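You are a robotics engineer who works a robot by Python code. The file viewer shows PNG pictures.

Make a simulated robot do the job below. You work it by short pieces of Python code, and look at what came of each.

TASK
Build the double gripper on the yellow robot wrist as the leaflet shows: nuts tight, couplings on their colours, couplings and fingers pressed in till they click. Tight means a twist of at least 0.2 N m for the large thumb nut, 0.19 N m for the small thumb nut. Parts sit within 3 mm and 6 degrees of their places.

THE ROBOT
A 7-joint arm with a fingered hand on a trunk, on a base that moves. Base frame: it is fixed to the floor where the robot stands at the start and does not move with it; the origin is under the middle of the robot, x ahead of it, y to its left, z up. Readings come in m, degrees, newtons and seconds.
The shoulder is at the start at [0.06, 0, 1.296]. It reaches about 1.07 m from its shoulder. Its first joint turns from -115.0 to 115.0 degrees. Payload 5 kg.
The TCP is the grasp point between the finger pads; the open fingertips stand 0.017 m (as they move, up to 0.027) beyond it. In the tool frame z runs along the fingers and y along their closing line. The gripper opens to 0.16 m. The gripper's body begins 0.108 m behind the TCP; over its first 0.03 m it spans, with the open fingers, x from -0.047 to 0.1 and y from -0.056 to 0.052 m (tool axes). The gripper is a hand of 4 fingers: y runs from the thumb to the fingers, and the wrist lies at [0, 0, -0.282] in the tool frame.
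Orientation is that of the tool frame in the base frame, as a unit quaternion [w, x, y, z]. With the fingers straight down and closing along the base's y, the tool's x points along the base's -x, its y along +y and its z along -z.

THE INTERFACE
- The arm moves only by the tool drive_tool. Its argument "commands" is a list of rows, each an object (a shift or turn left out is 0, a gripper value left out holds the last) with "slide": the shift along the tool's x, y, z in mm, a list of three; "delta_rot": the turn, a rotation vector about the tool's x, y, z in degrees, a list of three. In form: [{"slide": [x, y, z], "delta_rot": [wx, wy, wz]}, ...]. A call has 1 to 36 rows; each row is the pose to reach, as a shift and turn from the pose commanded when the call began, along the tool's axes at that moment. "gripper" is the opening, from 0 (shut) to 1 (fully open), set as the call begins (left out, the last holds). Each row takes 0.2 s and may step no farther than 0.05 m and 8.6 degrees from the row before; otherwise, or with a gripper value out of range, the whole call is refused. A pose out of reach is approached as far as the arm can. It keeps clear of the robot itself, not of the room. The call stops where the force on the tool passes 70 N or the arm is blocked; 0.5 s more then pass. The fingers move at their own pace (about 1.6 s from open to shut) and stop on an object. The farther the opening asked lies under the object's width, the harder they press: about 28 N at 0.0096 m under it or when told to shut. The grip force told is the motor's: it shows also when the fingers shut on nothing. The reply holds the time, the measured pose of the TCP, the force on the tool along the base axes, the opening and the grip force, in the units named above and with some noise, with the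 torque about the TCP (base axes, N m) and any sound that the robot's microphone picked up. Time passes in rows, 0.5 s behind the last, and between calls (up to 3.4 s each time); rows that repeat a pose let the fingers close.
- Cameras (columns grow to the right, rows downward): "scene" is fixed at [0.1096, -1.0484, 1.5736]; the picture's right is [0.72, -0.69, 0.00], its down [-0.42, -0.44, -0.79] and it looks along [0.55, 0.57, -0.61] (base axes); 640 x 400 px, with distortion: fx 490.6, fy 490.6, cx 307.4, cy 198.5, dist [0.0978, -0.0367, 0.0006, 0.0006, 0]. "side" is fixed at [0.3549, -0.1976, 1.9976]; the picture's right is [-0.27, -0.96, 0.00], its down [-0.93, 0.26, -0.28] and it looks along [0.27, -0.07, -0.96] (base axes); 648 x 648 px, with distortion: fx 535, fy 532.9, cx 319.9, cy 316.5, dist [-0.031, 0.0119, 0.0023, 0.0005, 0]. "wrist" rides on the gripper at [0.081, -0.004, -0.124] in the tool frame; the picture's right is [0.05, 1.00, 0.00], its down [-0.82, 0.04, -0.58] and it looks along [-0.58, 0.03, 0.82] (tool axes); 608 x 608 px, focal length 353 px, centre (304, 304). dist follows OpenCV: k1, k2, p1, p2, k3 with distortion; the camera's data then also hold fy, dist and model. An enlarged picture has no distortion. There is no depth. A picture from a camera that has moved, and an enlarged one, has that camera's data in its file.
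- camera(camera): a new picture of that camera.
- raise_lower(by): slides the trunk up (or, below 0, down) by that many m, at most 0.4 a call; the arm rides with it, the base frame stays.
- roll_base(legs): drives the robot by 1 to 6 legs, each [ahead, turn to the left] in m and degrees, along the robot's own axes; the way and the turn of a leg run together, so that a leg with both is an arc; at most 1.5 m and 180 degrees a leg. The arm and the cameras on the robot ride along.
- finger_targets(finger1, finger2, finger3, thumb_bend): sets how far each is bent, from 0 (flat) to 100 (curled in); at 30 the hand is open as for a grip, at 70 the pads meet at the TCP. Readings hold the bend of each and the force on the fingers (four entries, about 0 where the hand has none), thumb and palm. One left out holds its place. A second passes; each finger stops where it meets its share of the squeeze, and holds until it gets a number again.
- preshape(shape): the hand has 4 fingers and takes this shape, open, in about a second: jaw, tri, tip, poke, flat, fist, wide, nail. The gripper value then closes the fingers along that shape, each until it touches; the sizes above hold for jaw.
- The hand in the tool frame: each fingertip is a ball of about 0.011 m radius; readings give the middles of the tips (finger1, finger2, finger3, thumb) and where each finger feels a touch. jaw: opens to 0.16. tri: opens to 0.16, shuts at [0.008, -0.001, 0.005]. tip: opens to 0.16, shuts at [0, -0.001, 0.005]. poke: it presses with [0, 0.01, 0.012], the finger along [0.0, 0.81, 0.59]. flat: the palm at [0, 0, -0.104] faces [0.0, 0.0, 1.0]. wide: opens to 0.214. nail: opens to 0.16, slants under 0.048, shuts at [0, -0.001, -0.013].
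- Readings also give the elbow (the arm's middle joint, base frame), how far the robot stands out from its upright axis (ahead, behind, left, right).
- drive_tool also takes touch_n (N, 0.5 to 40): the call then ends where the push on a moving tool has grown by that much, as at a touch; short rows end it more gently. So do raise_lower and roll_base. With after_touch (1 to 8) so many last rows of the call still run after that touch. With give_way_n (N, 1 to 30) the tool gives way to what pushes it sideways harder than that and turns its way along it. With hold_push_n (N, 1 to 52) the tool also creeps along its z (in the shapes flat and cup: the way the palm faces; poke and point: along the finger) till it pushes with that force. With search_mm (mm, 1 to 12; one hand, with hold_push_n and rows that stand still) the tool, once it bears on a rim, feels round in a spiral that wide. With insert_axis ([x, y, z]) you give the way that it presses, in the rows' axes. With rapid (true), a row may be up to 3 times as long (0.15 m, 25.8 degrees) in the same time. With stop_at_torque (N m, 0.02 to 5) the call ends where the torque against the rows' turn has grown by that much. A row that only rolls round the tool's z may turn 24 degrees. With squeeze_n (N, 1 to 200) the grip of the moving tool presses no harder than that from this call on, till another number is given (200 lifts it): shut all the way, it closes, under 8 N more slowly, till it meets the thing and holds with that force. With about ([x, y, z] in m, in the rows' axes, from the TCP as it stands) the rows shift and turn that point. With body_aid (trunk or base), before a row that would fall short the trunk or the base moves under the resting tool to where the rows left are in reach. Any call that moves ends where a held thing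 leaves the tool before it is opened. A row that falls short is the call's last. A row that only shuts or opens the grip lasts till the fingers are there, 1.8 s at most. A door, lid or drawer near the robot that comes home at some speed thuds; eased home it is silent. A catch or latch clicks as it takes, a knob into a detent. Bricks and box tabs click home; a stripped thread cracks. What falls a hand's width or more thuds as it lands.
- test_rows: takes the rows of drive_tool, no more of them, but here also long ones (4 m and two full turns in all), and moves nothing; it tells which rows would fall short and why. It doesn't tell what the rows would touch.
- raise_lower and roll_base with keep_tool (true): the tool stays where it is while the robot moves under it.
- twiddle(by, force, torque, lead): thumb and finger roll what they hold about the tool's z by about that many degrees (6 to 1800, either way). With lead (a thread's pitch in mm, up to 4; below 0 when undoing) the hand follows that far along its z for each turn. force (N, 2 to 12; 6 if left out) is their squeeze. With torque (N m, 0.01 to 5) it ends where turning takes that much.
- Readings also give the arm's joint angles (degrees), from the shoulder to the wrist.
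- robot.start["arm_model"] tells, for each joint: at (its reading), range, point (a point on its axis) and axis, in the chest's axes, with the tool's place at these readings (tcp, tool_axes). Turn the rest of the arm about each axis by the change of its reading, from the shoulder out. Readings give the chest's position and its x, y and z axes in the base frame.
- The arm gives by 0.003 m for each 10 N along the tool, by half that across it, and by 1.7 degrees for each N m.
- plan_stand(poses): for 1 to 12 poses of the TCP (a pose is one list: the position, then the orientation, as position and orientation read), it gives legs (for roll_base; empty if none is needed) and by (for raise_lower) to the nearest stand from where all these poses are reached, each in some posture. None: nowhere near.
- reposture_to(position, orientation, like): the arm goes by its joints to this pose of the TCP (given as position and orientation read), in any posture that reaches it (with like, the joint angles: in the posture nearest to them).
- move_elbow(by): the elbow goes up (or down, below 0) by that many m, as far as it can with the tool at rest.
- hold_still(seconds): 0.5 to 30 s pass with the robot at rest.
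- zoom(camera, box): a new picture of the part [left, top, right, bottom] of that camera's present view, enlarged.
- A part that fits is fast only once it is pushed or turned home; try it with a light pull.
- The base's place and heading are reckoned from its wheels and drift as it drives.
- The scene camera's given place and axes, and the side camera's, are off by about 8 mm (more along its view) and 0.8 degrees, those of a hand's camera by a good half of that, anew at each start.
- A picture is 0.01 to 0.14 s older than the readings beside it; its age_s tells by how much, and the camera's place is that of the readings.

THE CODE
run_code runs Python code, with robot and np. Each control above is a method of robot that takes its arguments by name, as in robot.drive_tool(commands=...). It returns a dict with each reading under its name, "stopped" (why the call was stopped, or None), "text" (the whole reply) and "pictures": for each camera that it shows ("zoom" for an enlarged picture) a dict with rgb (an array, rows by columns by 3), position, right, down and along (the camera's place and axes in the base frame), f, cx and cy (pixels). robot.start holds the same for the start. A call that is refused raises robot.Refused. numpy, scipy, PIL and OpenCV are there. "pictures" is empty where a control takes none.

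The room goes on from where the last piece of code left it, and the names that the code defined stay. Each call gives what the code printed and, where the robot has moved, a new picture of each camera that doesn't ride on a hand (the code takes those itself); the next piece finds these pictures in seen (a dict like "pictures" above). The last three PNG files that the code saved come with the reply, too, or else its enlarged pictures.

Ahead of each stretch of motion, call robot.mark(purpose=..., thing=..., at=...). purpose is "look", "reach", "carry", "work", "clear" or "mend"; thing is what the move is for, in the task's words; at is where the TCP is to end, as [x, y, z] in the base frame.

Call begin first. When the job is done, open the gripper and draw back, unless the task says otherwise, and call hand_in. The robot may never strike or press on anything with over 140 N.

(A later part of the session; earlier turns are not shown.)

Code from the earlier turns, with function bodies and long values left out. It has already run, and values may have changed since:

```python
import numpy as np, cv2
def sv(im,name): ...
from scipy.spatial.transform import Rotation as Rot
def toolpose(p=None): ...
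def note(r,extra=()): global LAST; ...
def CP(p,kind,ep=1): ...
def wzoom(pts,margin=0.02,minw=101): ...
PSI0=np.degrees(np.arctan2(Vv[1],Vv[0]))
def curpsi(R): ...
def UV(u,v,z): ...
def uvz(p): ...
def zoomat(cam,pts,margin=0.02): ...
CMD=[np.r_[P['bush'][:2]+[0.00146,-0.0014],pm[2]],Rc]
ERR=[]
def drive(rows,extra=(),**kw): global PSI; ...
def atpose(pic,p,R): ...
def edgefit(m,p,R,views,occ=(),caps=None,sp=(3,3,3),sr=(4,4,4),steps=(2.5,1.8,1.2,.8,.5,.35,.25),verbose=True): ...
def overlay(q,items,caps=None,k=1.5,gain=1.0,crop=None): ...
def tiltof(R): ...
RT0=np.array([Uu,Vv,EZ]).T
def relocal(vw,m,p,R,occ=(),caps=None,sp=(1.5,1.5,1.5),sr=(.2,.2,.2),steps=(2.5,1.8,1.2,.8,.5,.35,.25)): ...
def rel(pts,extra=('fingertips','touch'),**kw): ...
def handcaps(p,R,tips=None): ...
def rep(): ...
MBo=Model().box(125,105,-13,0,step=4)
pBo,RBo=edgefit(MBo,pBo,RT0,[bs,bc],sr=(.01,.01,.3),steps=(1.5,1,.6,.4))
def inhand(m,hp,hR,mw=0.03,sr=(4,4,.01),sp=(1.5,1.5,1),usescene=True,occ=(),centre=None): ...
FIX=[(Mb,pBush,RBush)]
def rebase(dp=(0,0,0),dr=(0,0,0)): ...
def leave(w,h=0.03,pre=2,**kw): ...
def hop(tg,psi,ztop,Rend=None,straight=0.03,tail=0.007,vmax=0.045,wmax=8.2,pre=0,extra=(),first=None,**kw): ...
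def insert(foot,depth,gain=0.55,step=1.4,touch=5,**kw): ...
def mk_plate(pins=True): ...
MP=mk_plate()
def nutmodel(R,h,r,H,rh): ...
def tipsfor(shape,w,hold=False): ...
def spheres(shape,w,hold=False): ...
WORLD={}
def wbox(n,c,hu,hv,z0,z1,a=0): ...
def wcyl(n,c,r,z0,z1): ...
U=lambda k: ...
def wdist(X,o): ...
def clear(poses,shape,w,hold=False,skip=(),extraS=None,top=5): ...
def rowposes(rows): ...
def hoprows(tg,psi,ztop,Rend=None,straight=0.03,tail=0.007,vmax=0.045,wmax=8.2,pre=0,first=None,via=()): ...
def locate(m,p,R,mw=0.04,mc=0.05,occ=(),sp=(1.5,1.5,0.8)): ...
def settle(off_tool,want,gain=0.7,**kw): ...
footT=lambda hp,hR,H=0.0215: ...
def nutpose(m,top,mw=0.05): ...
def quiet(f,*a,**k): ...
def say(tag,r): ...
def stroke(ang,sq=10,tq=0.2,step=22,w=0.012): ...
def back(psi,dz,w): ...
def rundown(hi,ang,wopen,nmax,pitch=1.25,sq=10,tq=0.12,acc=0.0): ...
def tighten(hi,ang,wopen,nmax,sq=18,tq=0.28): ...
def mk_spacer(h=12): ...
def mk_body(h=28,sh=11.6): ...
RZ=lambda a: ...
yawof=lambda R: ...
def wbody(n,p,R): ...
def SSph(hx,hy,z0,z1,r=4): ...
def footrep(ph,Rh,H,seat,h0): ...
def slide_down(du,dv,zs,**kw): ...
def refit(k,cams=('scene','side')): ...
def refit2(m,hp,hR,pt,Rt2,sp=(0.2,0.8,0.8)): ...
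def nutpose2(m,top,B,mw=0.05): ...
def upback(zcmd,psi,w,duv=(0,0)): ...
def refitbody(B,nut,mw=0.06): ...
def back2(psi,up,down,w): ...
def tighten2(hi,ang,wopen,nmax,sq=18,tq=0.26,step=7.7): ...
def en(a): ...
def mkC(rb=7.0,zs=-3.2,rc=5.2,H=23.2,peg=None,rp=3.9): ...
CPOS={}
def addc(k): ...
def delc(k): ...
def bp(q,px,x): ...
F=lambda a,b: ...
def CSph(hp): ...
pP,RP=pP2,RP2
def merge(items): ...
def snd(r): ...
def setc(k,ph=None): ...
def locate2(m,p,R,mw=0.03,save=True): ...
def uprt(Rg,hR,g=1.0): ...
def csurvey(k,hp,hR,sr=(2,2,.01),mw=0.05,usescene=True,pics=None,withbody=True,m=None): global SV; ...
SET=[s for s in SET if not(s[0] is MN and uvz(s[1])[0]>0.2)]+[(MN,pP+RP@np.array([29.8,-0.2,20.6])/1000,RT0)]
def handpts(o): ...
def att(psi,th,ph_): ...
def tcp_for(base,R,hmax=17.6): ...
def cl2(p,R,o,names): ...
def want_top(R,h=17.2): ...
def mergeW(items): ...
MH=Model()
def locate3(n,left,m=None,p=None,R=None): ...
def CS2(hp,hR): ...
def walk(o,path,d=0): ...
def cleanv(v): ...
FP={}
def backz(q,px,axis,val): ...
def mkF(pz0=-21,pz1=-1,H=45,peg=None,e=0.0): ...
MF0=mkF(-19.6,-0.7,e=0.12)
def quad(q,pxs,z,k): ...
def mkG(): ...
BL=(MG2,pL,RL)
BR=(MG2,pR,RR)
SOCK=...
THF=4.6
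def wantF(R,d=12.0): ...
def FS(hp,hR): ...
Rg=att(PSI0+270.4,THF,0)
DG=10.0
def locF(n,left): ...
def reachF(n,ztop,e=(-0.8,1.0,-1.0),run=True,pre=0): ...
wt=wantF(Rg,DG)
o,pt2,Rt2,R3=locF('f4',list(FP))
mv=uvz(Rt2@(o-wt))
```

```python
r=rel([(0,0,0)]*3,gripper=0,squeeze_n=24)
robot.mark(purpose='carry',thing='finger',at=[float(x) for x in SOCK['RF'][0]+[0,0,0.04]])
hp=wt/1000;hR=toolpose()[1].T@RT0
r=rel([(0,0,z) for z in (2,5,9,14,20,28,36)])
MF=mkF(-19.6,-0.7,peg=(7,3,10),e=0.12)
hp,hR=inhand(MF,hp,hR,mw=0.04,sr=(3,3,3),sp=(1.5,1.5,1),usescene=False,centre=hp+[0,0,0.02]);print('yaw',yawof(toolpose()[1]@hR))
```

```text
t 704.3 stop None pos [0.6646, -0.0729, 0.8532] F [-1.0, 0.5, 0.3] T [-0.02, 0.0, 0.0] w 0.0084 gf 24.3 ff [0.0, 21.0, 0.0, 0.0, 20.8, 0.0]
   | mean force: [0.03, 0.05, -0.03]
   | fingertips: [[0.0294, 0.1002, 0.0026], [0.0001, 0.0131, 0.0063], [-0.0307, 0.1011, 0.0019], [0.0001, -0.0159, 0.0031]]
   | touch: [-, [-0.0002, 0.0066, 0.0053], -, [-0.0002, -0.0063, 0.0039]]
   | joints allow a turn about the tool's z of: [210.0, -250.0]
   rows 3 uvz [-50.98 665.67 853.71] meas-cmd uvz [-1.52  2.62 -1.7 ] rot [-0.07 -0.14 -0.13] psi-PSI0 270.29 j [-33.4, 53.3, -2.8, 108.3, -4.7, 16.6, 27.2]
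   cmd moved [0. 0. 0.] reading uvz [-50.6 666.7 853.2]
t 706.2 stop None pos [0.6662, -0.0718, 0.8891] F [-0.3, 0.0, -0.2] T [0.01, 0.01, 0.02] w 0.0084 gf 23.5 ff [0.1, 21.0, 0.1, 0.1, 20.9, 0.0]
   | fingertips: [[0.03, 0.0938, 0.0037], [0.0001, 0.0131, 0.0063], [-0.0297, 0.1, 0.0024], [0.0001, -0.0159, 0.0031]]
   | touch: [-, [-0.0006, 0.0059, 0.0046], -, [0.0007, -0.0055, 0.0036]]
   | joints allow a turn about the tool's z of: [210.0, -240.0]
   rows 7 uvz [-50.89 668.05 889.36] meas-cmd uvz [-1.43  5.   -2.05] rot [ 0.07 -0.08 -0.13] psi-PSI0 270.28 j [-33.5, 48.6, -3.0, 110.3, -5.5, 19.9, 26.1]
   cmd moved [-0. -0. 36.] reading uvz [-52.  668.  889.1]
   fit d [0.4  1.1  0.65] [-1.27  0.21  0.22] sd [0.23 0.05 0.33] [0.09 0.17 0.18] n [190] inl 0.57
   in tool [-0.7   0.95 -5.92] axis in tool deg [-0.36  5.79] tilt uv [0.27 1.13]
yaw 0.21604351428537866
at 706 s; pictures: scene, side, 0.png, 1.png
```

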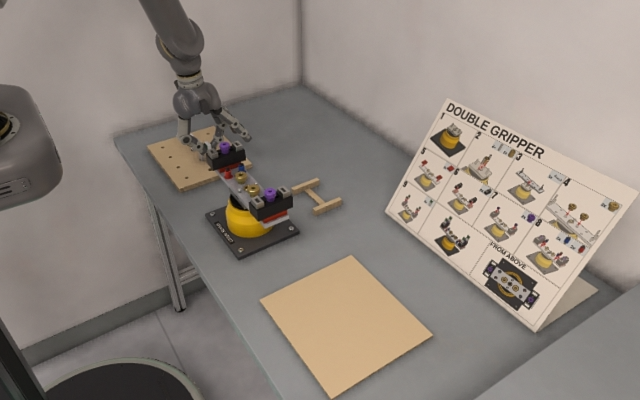

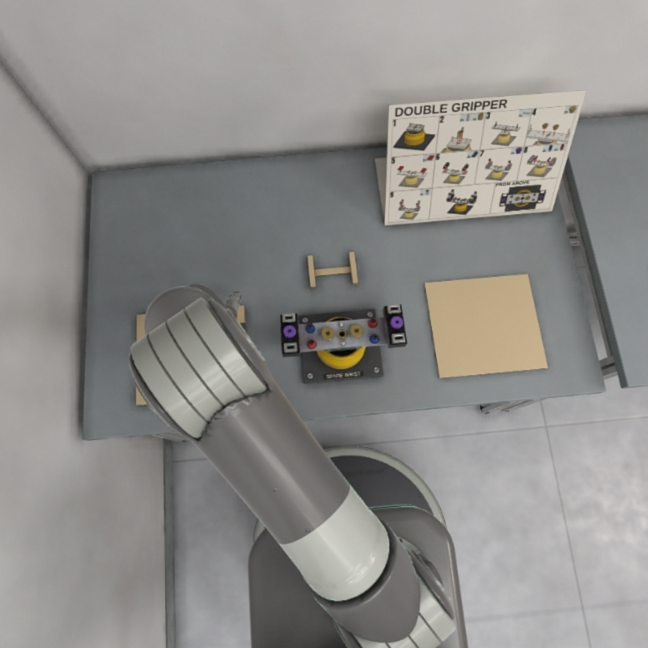

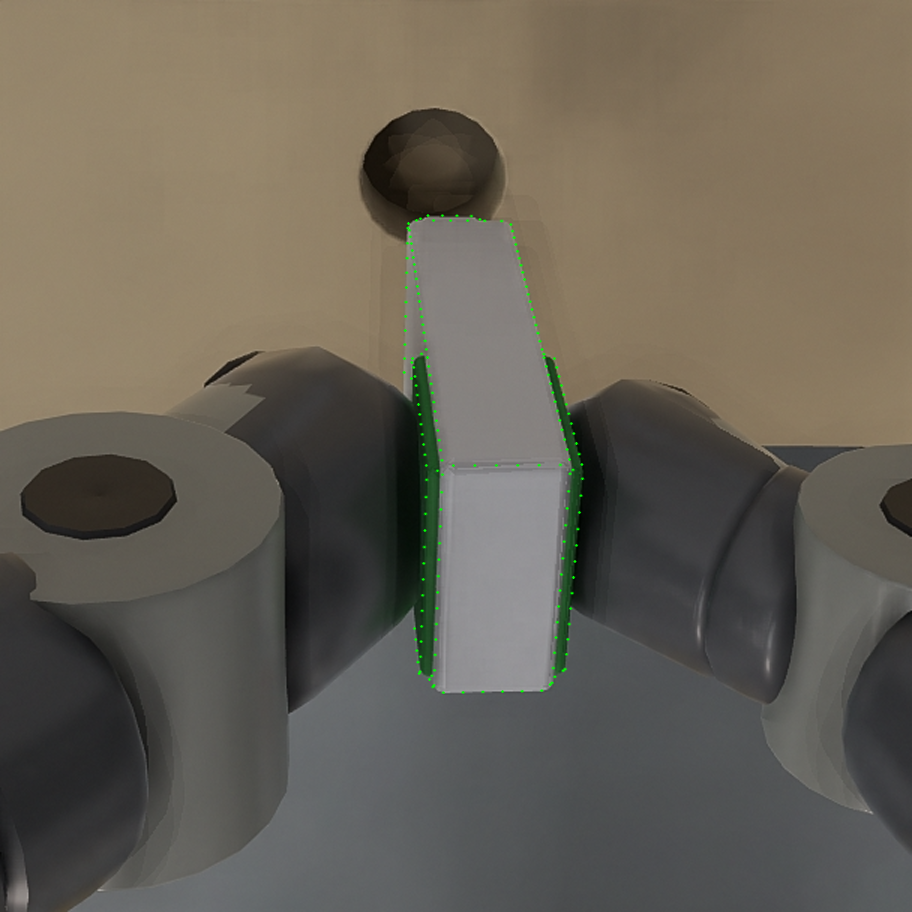

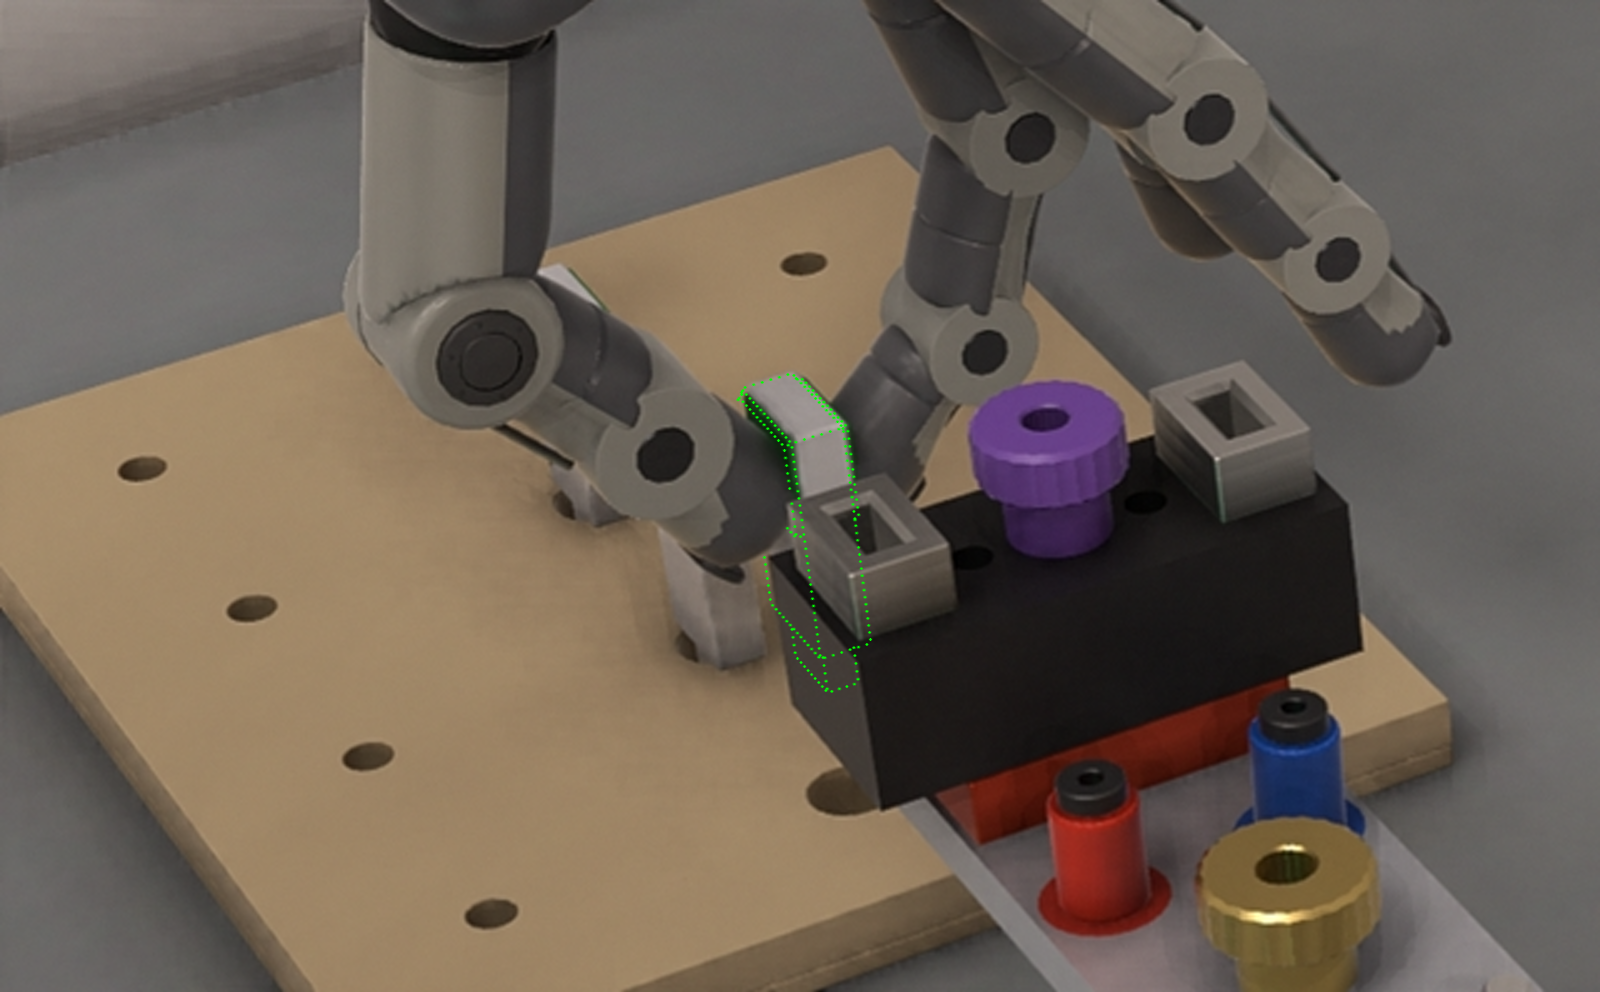

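```python
WORLD.pop('f4');PEG=10.0
def fsurvey(k,hp,hR,sr=(1.5,1.5,1.5),usescene=True,m=None,mw=0.045,pics=None):
    global SV
    m=m or MF;B=BL if k[0]=='L' else BR;h0,Rs=SOCK[k];c=h0+[0,0,0.022]
    z,zc=pics or (wzoom([c],mw),zoomat('scene',[c+[0,0,0.005]],0.042))
    pt,Rt=toolpose(z);pt=0.5*(CMD[0]+np.array(LAST['position'])+[0,0,0.0008]);pt=0.4*pt+0.6*(np.array(LAST['position'])+[0,0,0.0006]);vw=atpose(z,pt,Rt);vc=CP(zc,'scene');caps=handcaps(pt,Rt)
    oth=[s for s in SET if s is not B]+FIX+[(MP,pP,RP)];it=[(m,pt+Rt@hp,Rt@hR)]
    vw,f,D=relocal(vw,*B,it+oth,caps,sp=(2,2,1.0),sr=(.1,.1,.2),steps=(4,3,2.5,1.8,1.2,.8,.5,.35,.25));pt=f(pt);Rt=D@Rt;caps=handcaps(pt,Rt);it=[(m,pt+Rt@hp,Rt@hR)]
    vc,_,_=quiet(relocal,vc,*B,it+oth,caps,sp=(.4,.4,.4),sr=(.005,.005,.005),steps=(1,.7,.5,.35))
    print('   tool - cmd',(uvz(pt-CMD[0])*1000).round(2),'- reading',(uvz(pt-LAST['position'])*1000).round(2))
    ph,Rh=edgefit(m,pt+Rt@hp,Rt@hR,[vw,vc] if usescene else [vw],oth+[B],caps,sp=(1.2,1.2,1.2) if usescene else (1,1,.3),sr=sr)
    foot=ph-Rh[:,2]*(45+PEG)/1000
    print('   in tool',(Rt.T@(ph-pt)*1000).round(2),'tilt',tiltof(Rh),'yaw-sock',round(yawof(Rh)-yawof(Rs),2),'| peg tip - socket',(uvz(foot-h0)*1000).round(2),'top - socket',(uvz(ph-h0)*1000).round(2))
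    al=[(m,ph,Rh),B]+oth;sv(overlay(vw,al,caps),'0.png');sv(overlay(vc,al,caps,k=3)[:,500:1500],'1.png')
    SV=dict(vw=vw,vc=vc,caps=caps,pics=(z,zc))
    return pt,Rt,ph,Rh,uvz(foot-h0)*1000
def carryF(k,hp,hR,ztop,e,h=8.0,er=(-0.2,-0.3,-0.35),run=True,via=()):
    Rq=Rot.from_rotvec(-np.radians(UV(*er))).as_matrix()@SOCK[k][1]@hR.T;psi=curpsi(Rq)
    tgp=SOCK[k][0]+[0,0,(45+PEG+h)/1000]-SOCK[k][1]@hR.T@hp-UV(*e)/1000
    rows=hoprows(tgp,psi,ztop,Rend=Rq,straight=0.02,via=via);ps=rowposes(rows)
    c=clear(ps,'tip',0.010,True,extraS=FS(hp,hR),top=4);print(len(rows),round(psi-PSI0,2),c,clear(ps[:-15],'tip',0.010,True,extraS=FS(hp,hR),top=3))
    if run and c[0][1][0]>3.5:
        drive(rows,('fingertips','touch'));return fsurvey(k,hp,hR)
res=carryF('RF',hp,hR,1.06,(0.3,-1.5,-0.5),h=9)
```

```text
17 271.13 [('bRsF', (8.9, 'held', 51)), ('nR', (17.4, 'held', 51)), ('bR', (20.5, 'held', 51)), ('board', (27.2, 'held', 0))] [('board', (27.2, 'held', 0)), ('nR', (33.3, 'held', 36)), ('nL', (35.1, 'held', 17))]
t 709.9 stop None pos [0.6208, -0.4272, 1.019] F [-1.2, -0.2, -1.2] T [-0.02, -0.01, 0.01] w 0.0083 gf 24.2 ff [0.1, 20.9, 0.0, 0.0, 20.9, 0.0]
   | fingertips: [[0.03, 0.0938, 0.0037], [0.0001, 0.0131, 0.0063], [-0.0297, 0.1, 0.0024], [0.0001, -0.0159, 0.0031]]
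   | touch: [-, [0.0005, 0.006, 0.005], -, [-0.0002, -0.0052, 0.0033]]
   | joints allow a turn about the tool's z of: [270.0, -190.0]
   rows 17 uvz [ 305.53  688.63 1020.57] meas-cmd uvz [-1.03 -0.1  -0.11] rot [ 0.54 -0.22 -0.51] psi-PSI0 270.65 j [11.5, 28.4, -1.6, 121.0, -1.9, 28.2, -26.0]
   fit d [0.22 0.34 0.17] [-0.03 -0.01  0.02] sd [0.12 0.04 0.32] [0.08 0.07 0.08] n [259] inl 0.86
   tool - cmd [-0.89 -0.32 -0.97] - reading [-0.02 -0.39  0.71]
   fit d [-0.88 -0.21  1.41] [ 0.21 -0.28  0.31] sd [0.08 0.03 0.08] [0.07 0.13 0.16] n [190, 203] inl 0.56
   in tool [ 0.17  0.89 -7.35] tilt [-0.2  -0.98] yaw-sock 0.12 | peg tip - socket [-1.86  1.8   9.94] top - socket [-2.05  0.86 64.93]
at 710 s; pictures: scene, side, 0.png, 1.png
```

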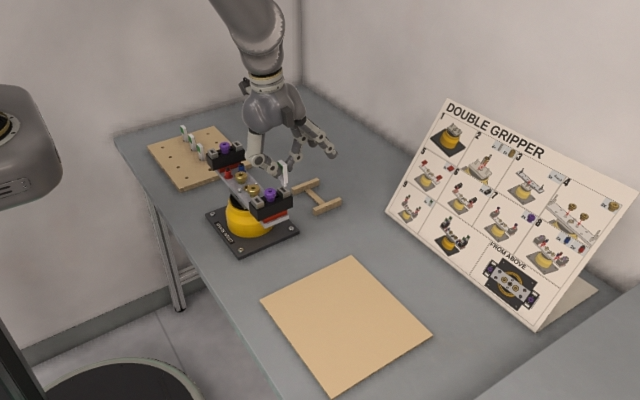

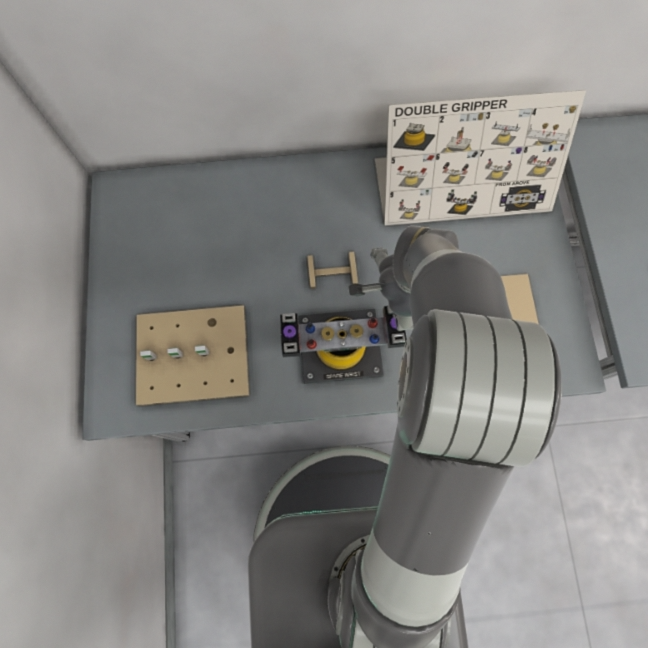

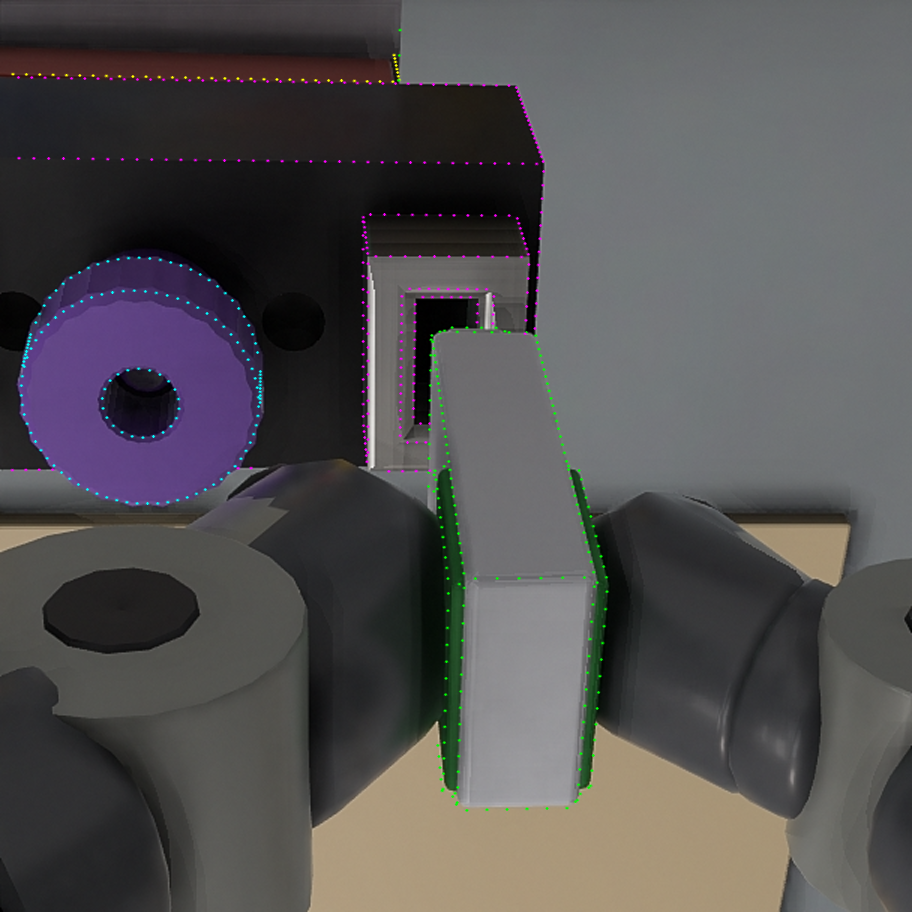

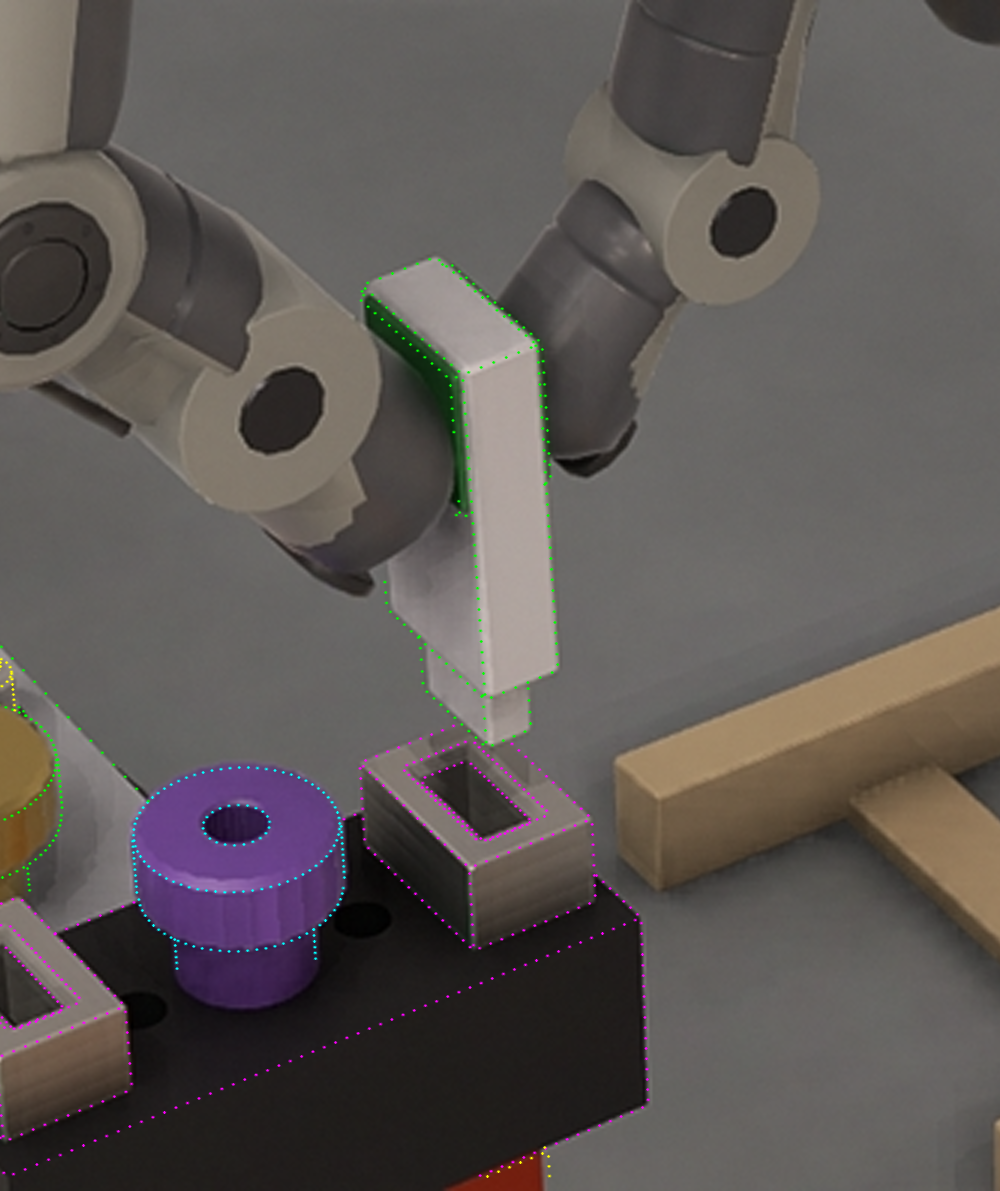

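```python
pt,Rt,ph,Rh,ft=res;hp,hR=Rt.T@(ph-pt),Rt.T@Rh
def alignrows(k,pt,ph,Rh,zs,g=0.85,gr=0.85,fr=None,bias=(0,0),drift=(0,0)):
    """rows that bring the peg tip onto the socket's axis, at the heights zs (mm over the socket's top)"""
    h0,Rs=SOCK[k];w=Rot.from_matrix(Rs@Rh.T).as_rotvec()*gr;foot=ph-Rh[:,2]*(45+PEG)/1000
    f2=pt+Rot.from_rotvec(w).as_matrix()@(foot-pt);d=uvz(h0-f2)*1000;R=CMD[1];rows=[]
    fr=fr or [0.6]+[1]*(len(zs)-1)
    for i,(z,a) in enumerate(zip(zs,fr)):
        s=i/max(1,len(zs)-1)
        rows.append(dict(slide=(R.T@UV((d[0]*g+bias[0])*a+drift[0]*s,(d[1]*g+bias[1])*a+drift[1]*s,d[2]+z)).round(3).tolist(),delta_rot=np.degrees(R.T@w*a).round(3).tolist()))
    print('   shift',d.round(2),'turn',uvz(np.degrees(w)).round(2));return rows
r=drive(alignrows('RF',pt,ph,Rh,[7,4,2.2]),('touch',),touch_n=3)
pt,Rt,ph,Rh,ft=fsurvey('RF',hp,hR)
```

```text
shift [ 2.   -1.11 -9.93] turn [-0.83  0.17 -0.1 ]
t 710.8 stop None pos [0.62, -0.4285, 1.0119] F [0.0, 0.4, 0.2] T [-0.01, -0.01, -0.01] w 0.0083 gf 24.1 ff [0.1, 20.9, 0.0, 0.0, 20.8, 0.0]
   | touch: [-, [0.0003, 0.0058, 0.0053], -, [-0.0002, -0.0059, 0.0038]]
   | joints allow a turn about the tool's z of: [270.0, -190.0]
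   rows 3 uvz [ 307.93  688.59 1013.05] meas-cmd uvz [-0.34  0.8   0.1 ] rot [ 0.54  0.   -0.41] psi-PSI0 270.6 j [12.2, 29.6, -1.2, 120.3, -1.7, 28.6, -26.7]
   fit d [ 0.53 -0.24 -0.45] [-0.04 -0.01  0.07] sd [0.13 0.04 0.37] [0.09 0.07 0.08] n [247] inl 0.81
   tool - cmd [-1.4   0.56  0.15] - reading [-0.25  0.09  1.2 ]
   fit d [ 0.14  0.03 -0.47] [-0.03 -0.09 -0.4 ] sd [0.08 0.03 0.08] [0.07 0.14 0.16] n [189, 203] inl 0.55
   in tool [ 0.03  0.87 -6.88] tilt [ 0.12 -0.14] yaw-sock -0.33 | peg tip - socket [-0.78  1.08  2.86] top - socket [-0.67  0.94 57.86]
at 711 s; pictures: scene, side, 0.png, 1.png
```

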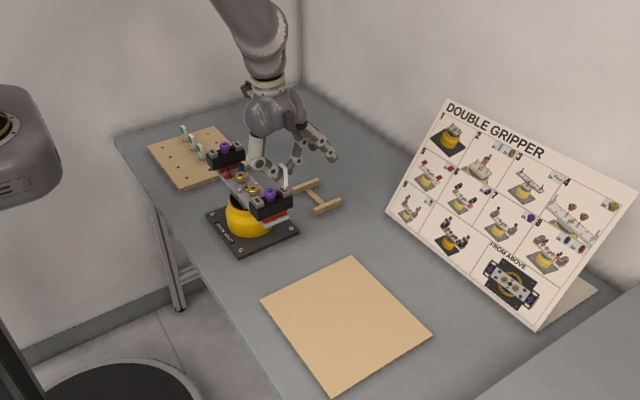

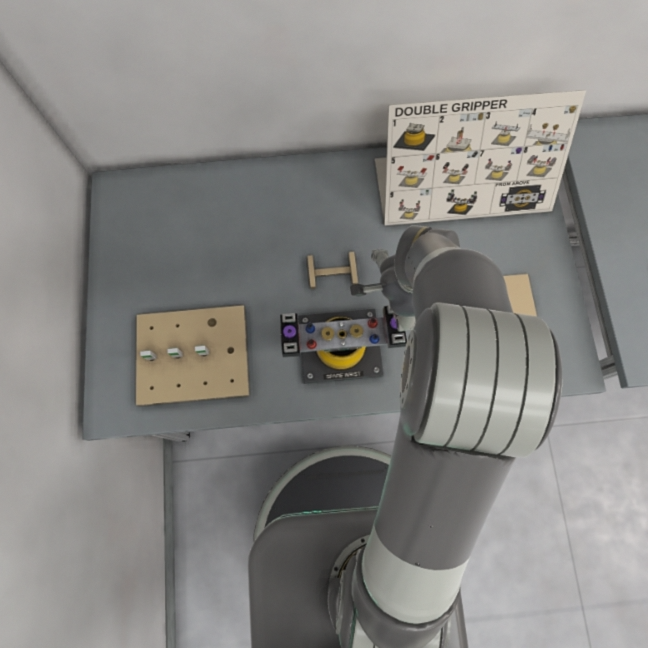

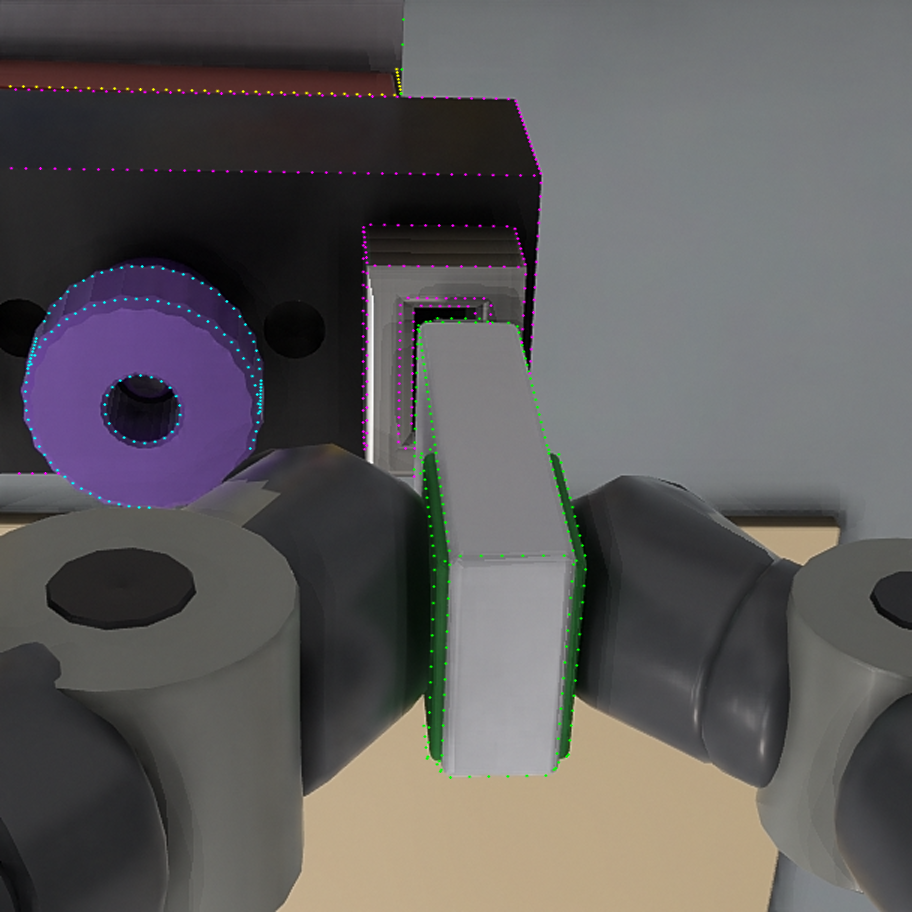

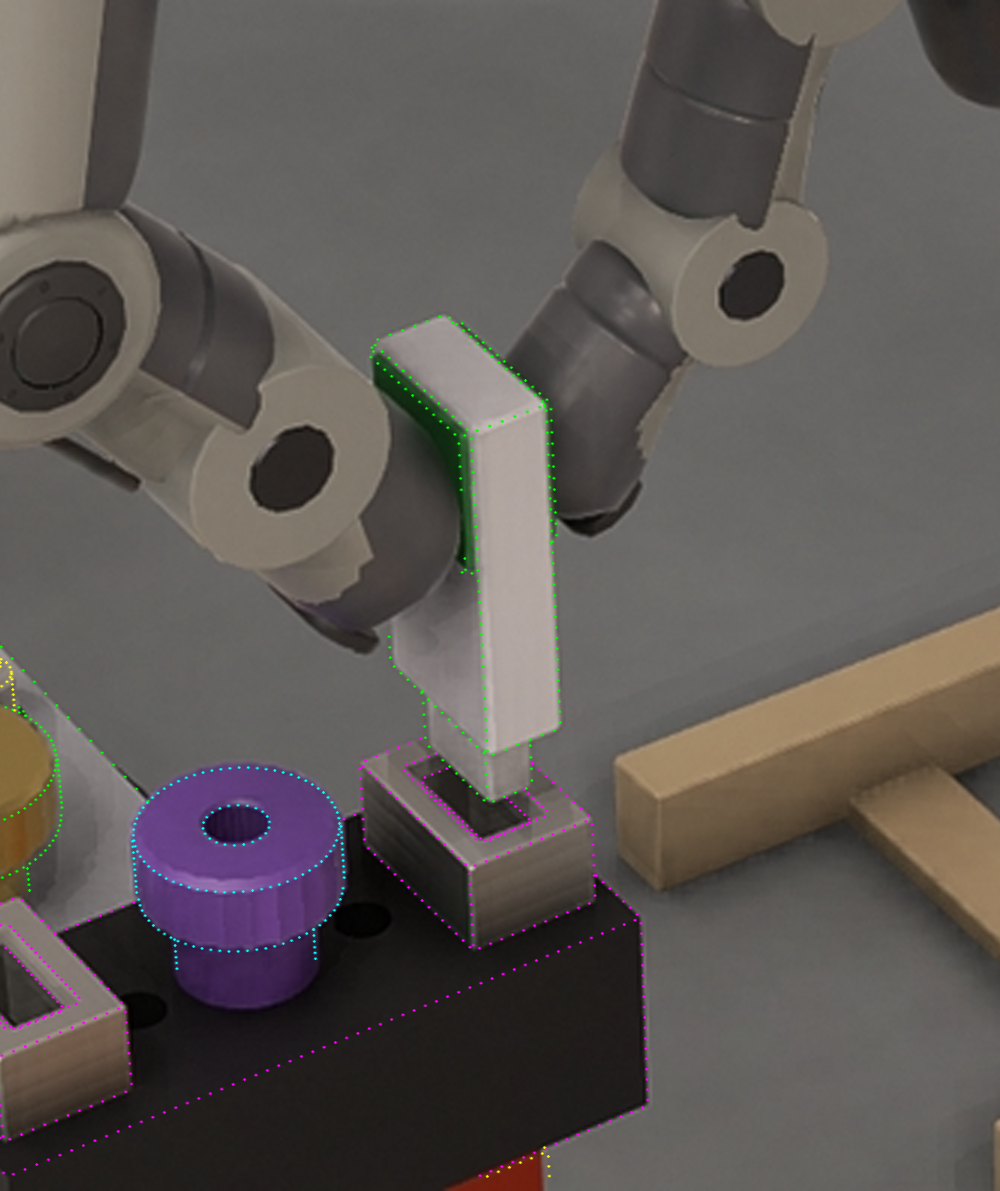

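```python
hp,hR=Rt.T@(ph-pt),Rt.T@Rh
r=drive(alignrows('RF',pt,ph,Rh,[2.2,1,-0.7,-2.5,-4.2,-5.8],g=1.0,gr=0.7),('touch',),touch_n=5);print(snd(r))
pt,Rt,ph,Rh,ft=fsurvey('RF',hp,hR)
```

```text
shift [ 0.72 -0.99 -2.86] turn [-0.1  -0.08  0.23]
t 712.5 stop stopped in row 6: the force on the tool changed by as much as was asked; the commanded pose now lies on the row's line, as far along as the tool got pos [0.6194, -0.4288, 1.0068] F [0.0, -0.1, -0.1] T [0.02, 0.02, 0.02] w 0.0085 gf 24.1 ff [0.1, 21.9, 0.1, 0.1, 22.2, 0.0]
   | touch: [-, [0.0001, 0.0057, 0.005], -, [0.0001, -0.0064, 0.0037]]
   | joints allow a turn about the tool's z of: [270.0, -190.0]
   | stopped in row 6: the force on the tool changed by as much as was asked; the commanded pose now lies on the row's line, as far along as the tool got
   rows 6 uvz [ 308.27  688.19 1006.64] meas-cmd uvz [-0.71  1.4   0.  ] rot [ 0.62  0.23 -0.19] psi-PSI0 271.04 j [12.6, 30.3, -0.9, 120.2, -1.6, 28.0, -27.1]
[]
   fit d [-0.37 -0.53 -0.39] [-0.05  0.03 -0.02] sd [0.13 0.04 0.38] [0.09 0.07 0.08] n [232] inl 0.84
   tool - cmd [-0.85  1.22  1.07] - reading [0.61 0.3  0.91]
   fit d [-0.29  0.3   0.49] [-0.91 -0.02 -0.18] sd [0.08 0.03 0.09] [0.07 0.13 0.17] n [183, 179] inl 0.58
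   in tool [ 0.32  1.22 -7.34] tilt [0.18 0.78] yaw-sock 0.03 | peg tip - socket [ 0.14  0.15 -2.04] top - socket [ 0.31  0.91 52.96]
at 712 s; pictures: scene, side, 0.png, 1.png
```

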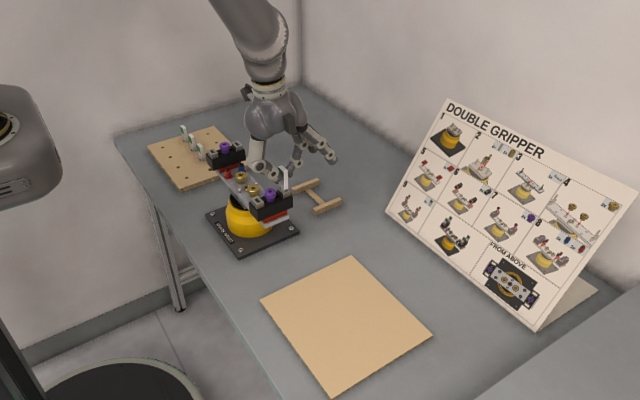

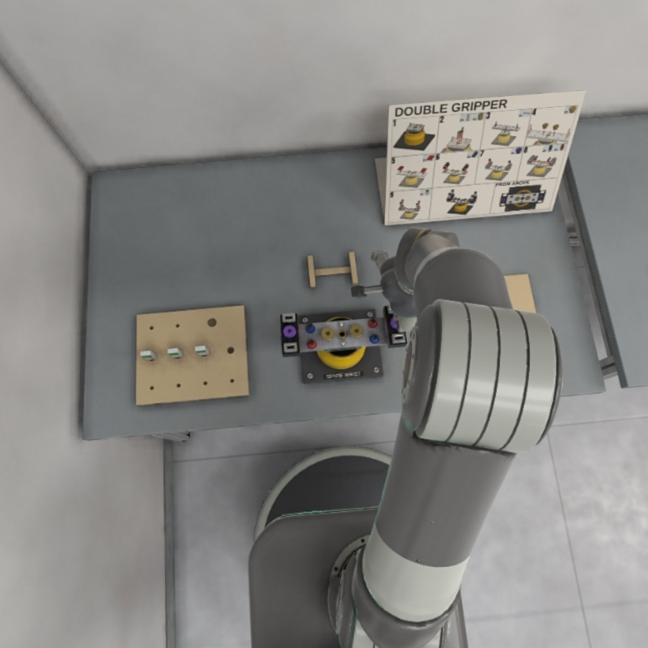

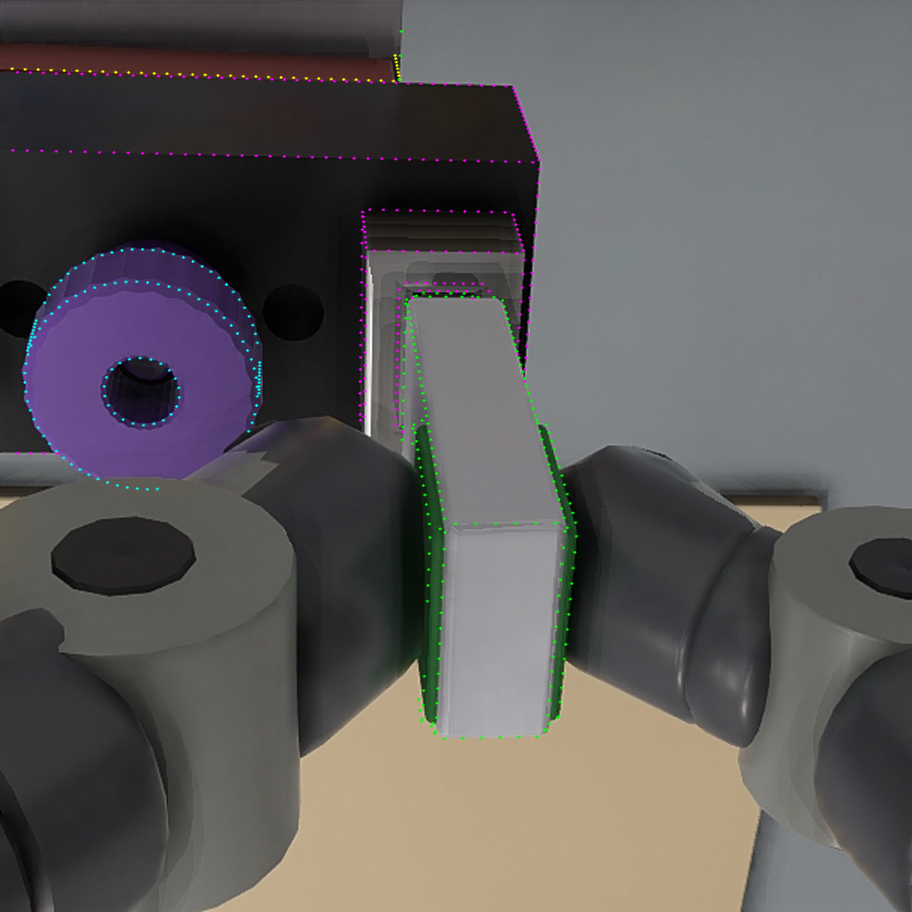

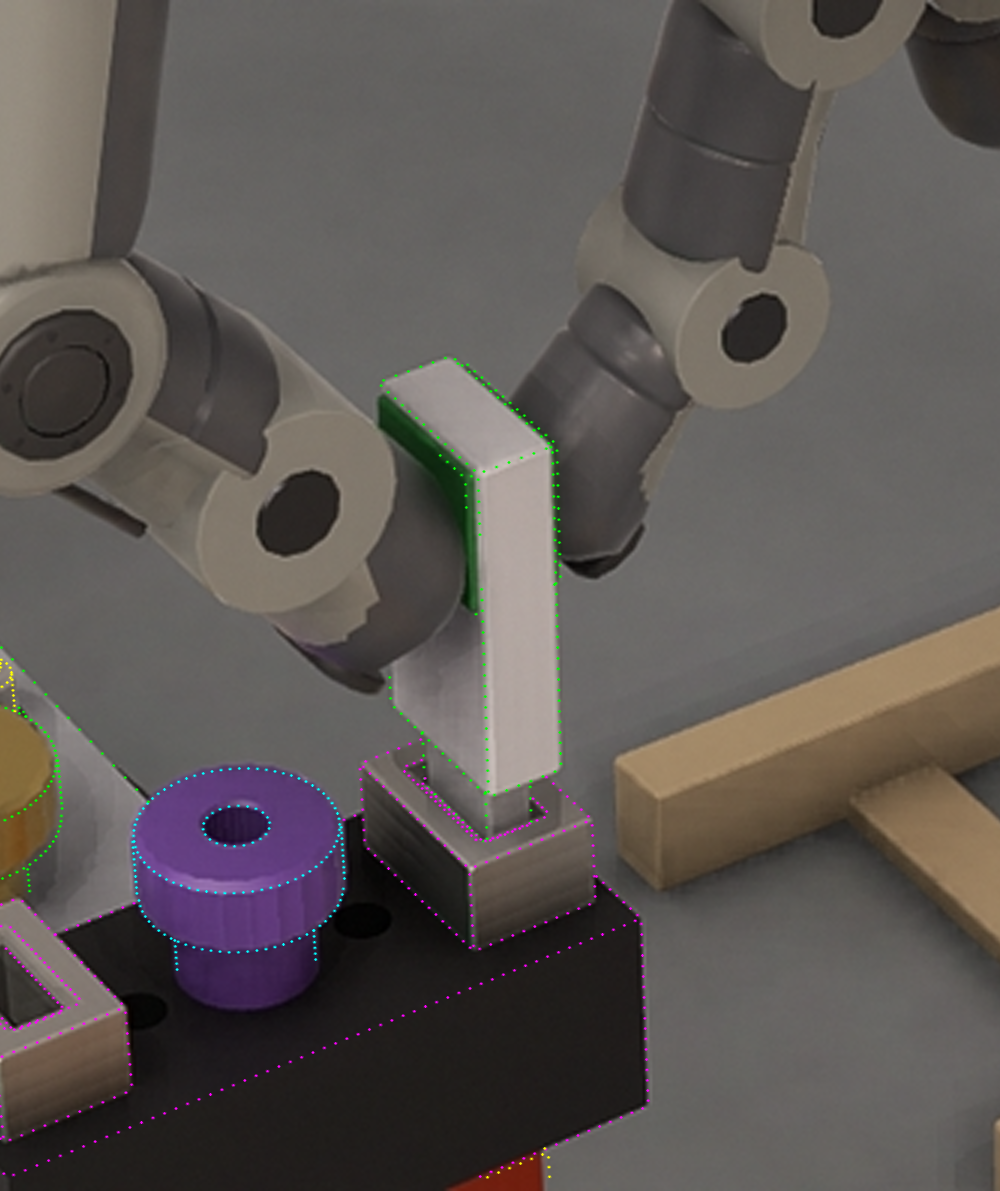

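```python
hp,hR=Rt.T@(ph-pt),Rt.T@Rh
robot.mark(purpose='work',thing='finger',at=[float(x) for x in CMD[0]-[0,0,0.009]])
zs_=[1.5,3.5,5.5,7.5,9.5,11.5,13.5,15.5,17]
r=rel([(0,-min(1.3,0.6+0.25*i),-z) for i,z in enumerate(zs_)],touch_n=24,squeeze_n=27);print(snd(r))
pt,Rt,ph,Rh,ft=fsurvey('RF',hp,hR,m=MF0)
```

```text
t 714.5 stop None pos [0.6188, -0.4285, 0.9985] F [-0.6, 2.3, 19.9] T [0.03, -0.05, -0.01] w 0.0093 gf 27.3 ff [0.0, 29.2, 0.0, 0.0, 29.8, 0.0]
   | fingertips: [[0.03, 0.0938, 0.0037], [0.0002, 0.013, 0.0051], [-0.0297, 0.1, 0.0024], [0.0001, -0.0145, 0.0026]]
   | touch: [-, [0.0005, 0.0062, 0.0035], -, [-0.0002, -0.0061, 0.0043]]
   | joints allow a turn about the tool's z of: [270.0, -190.0]
   | heard: snap
   rows 9 uvz [307.31 687.53 998.8 ] meas-cmd uvz [-1.67  2.03  9.16] rot [ 0.64 -0.02 -0.08] psi-PSI0 271.17 j [12.4, 31.4, -1.0, 120.2, -1.4, 26.7, -26.7]
   cmd moved [ -0.   -1.3 -17. ] reading uvz [307.3 687.1 998.5]
['heard: snap']
   fit d [-0.2  -0.14 -1.63] [-0.05  0.    0.06] sd [0.14 0.05 0.4 ] [0.09 0.07 0.08] n [192] inl 0.95
   tool - cmd [-1.09  1.36  9.27] - reading [ 0.56 -0.22  0.41]
   fit d [-0.14  0.09  1.46] [0.85 0.05 0.13] sd [0.08 0.03 0.09] [0.08 0.17 0.17] n [183, 164] inl 0.57
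   in tool [ 0.46  1.47 -8.78] tilt [ 0.02 -0.08] yaw-sock 0.19 | peg tip - socket [-0.12 -0.07 -9.39] top - socket [-0.1  -0.15 45.61]
at 715 s; pictures: scene, side, 0.png, 1.png
```

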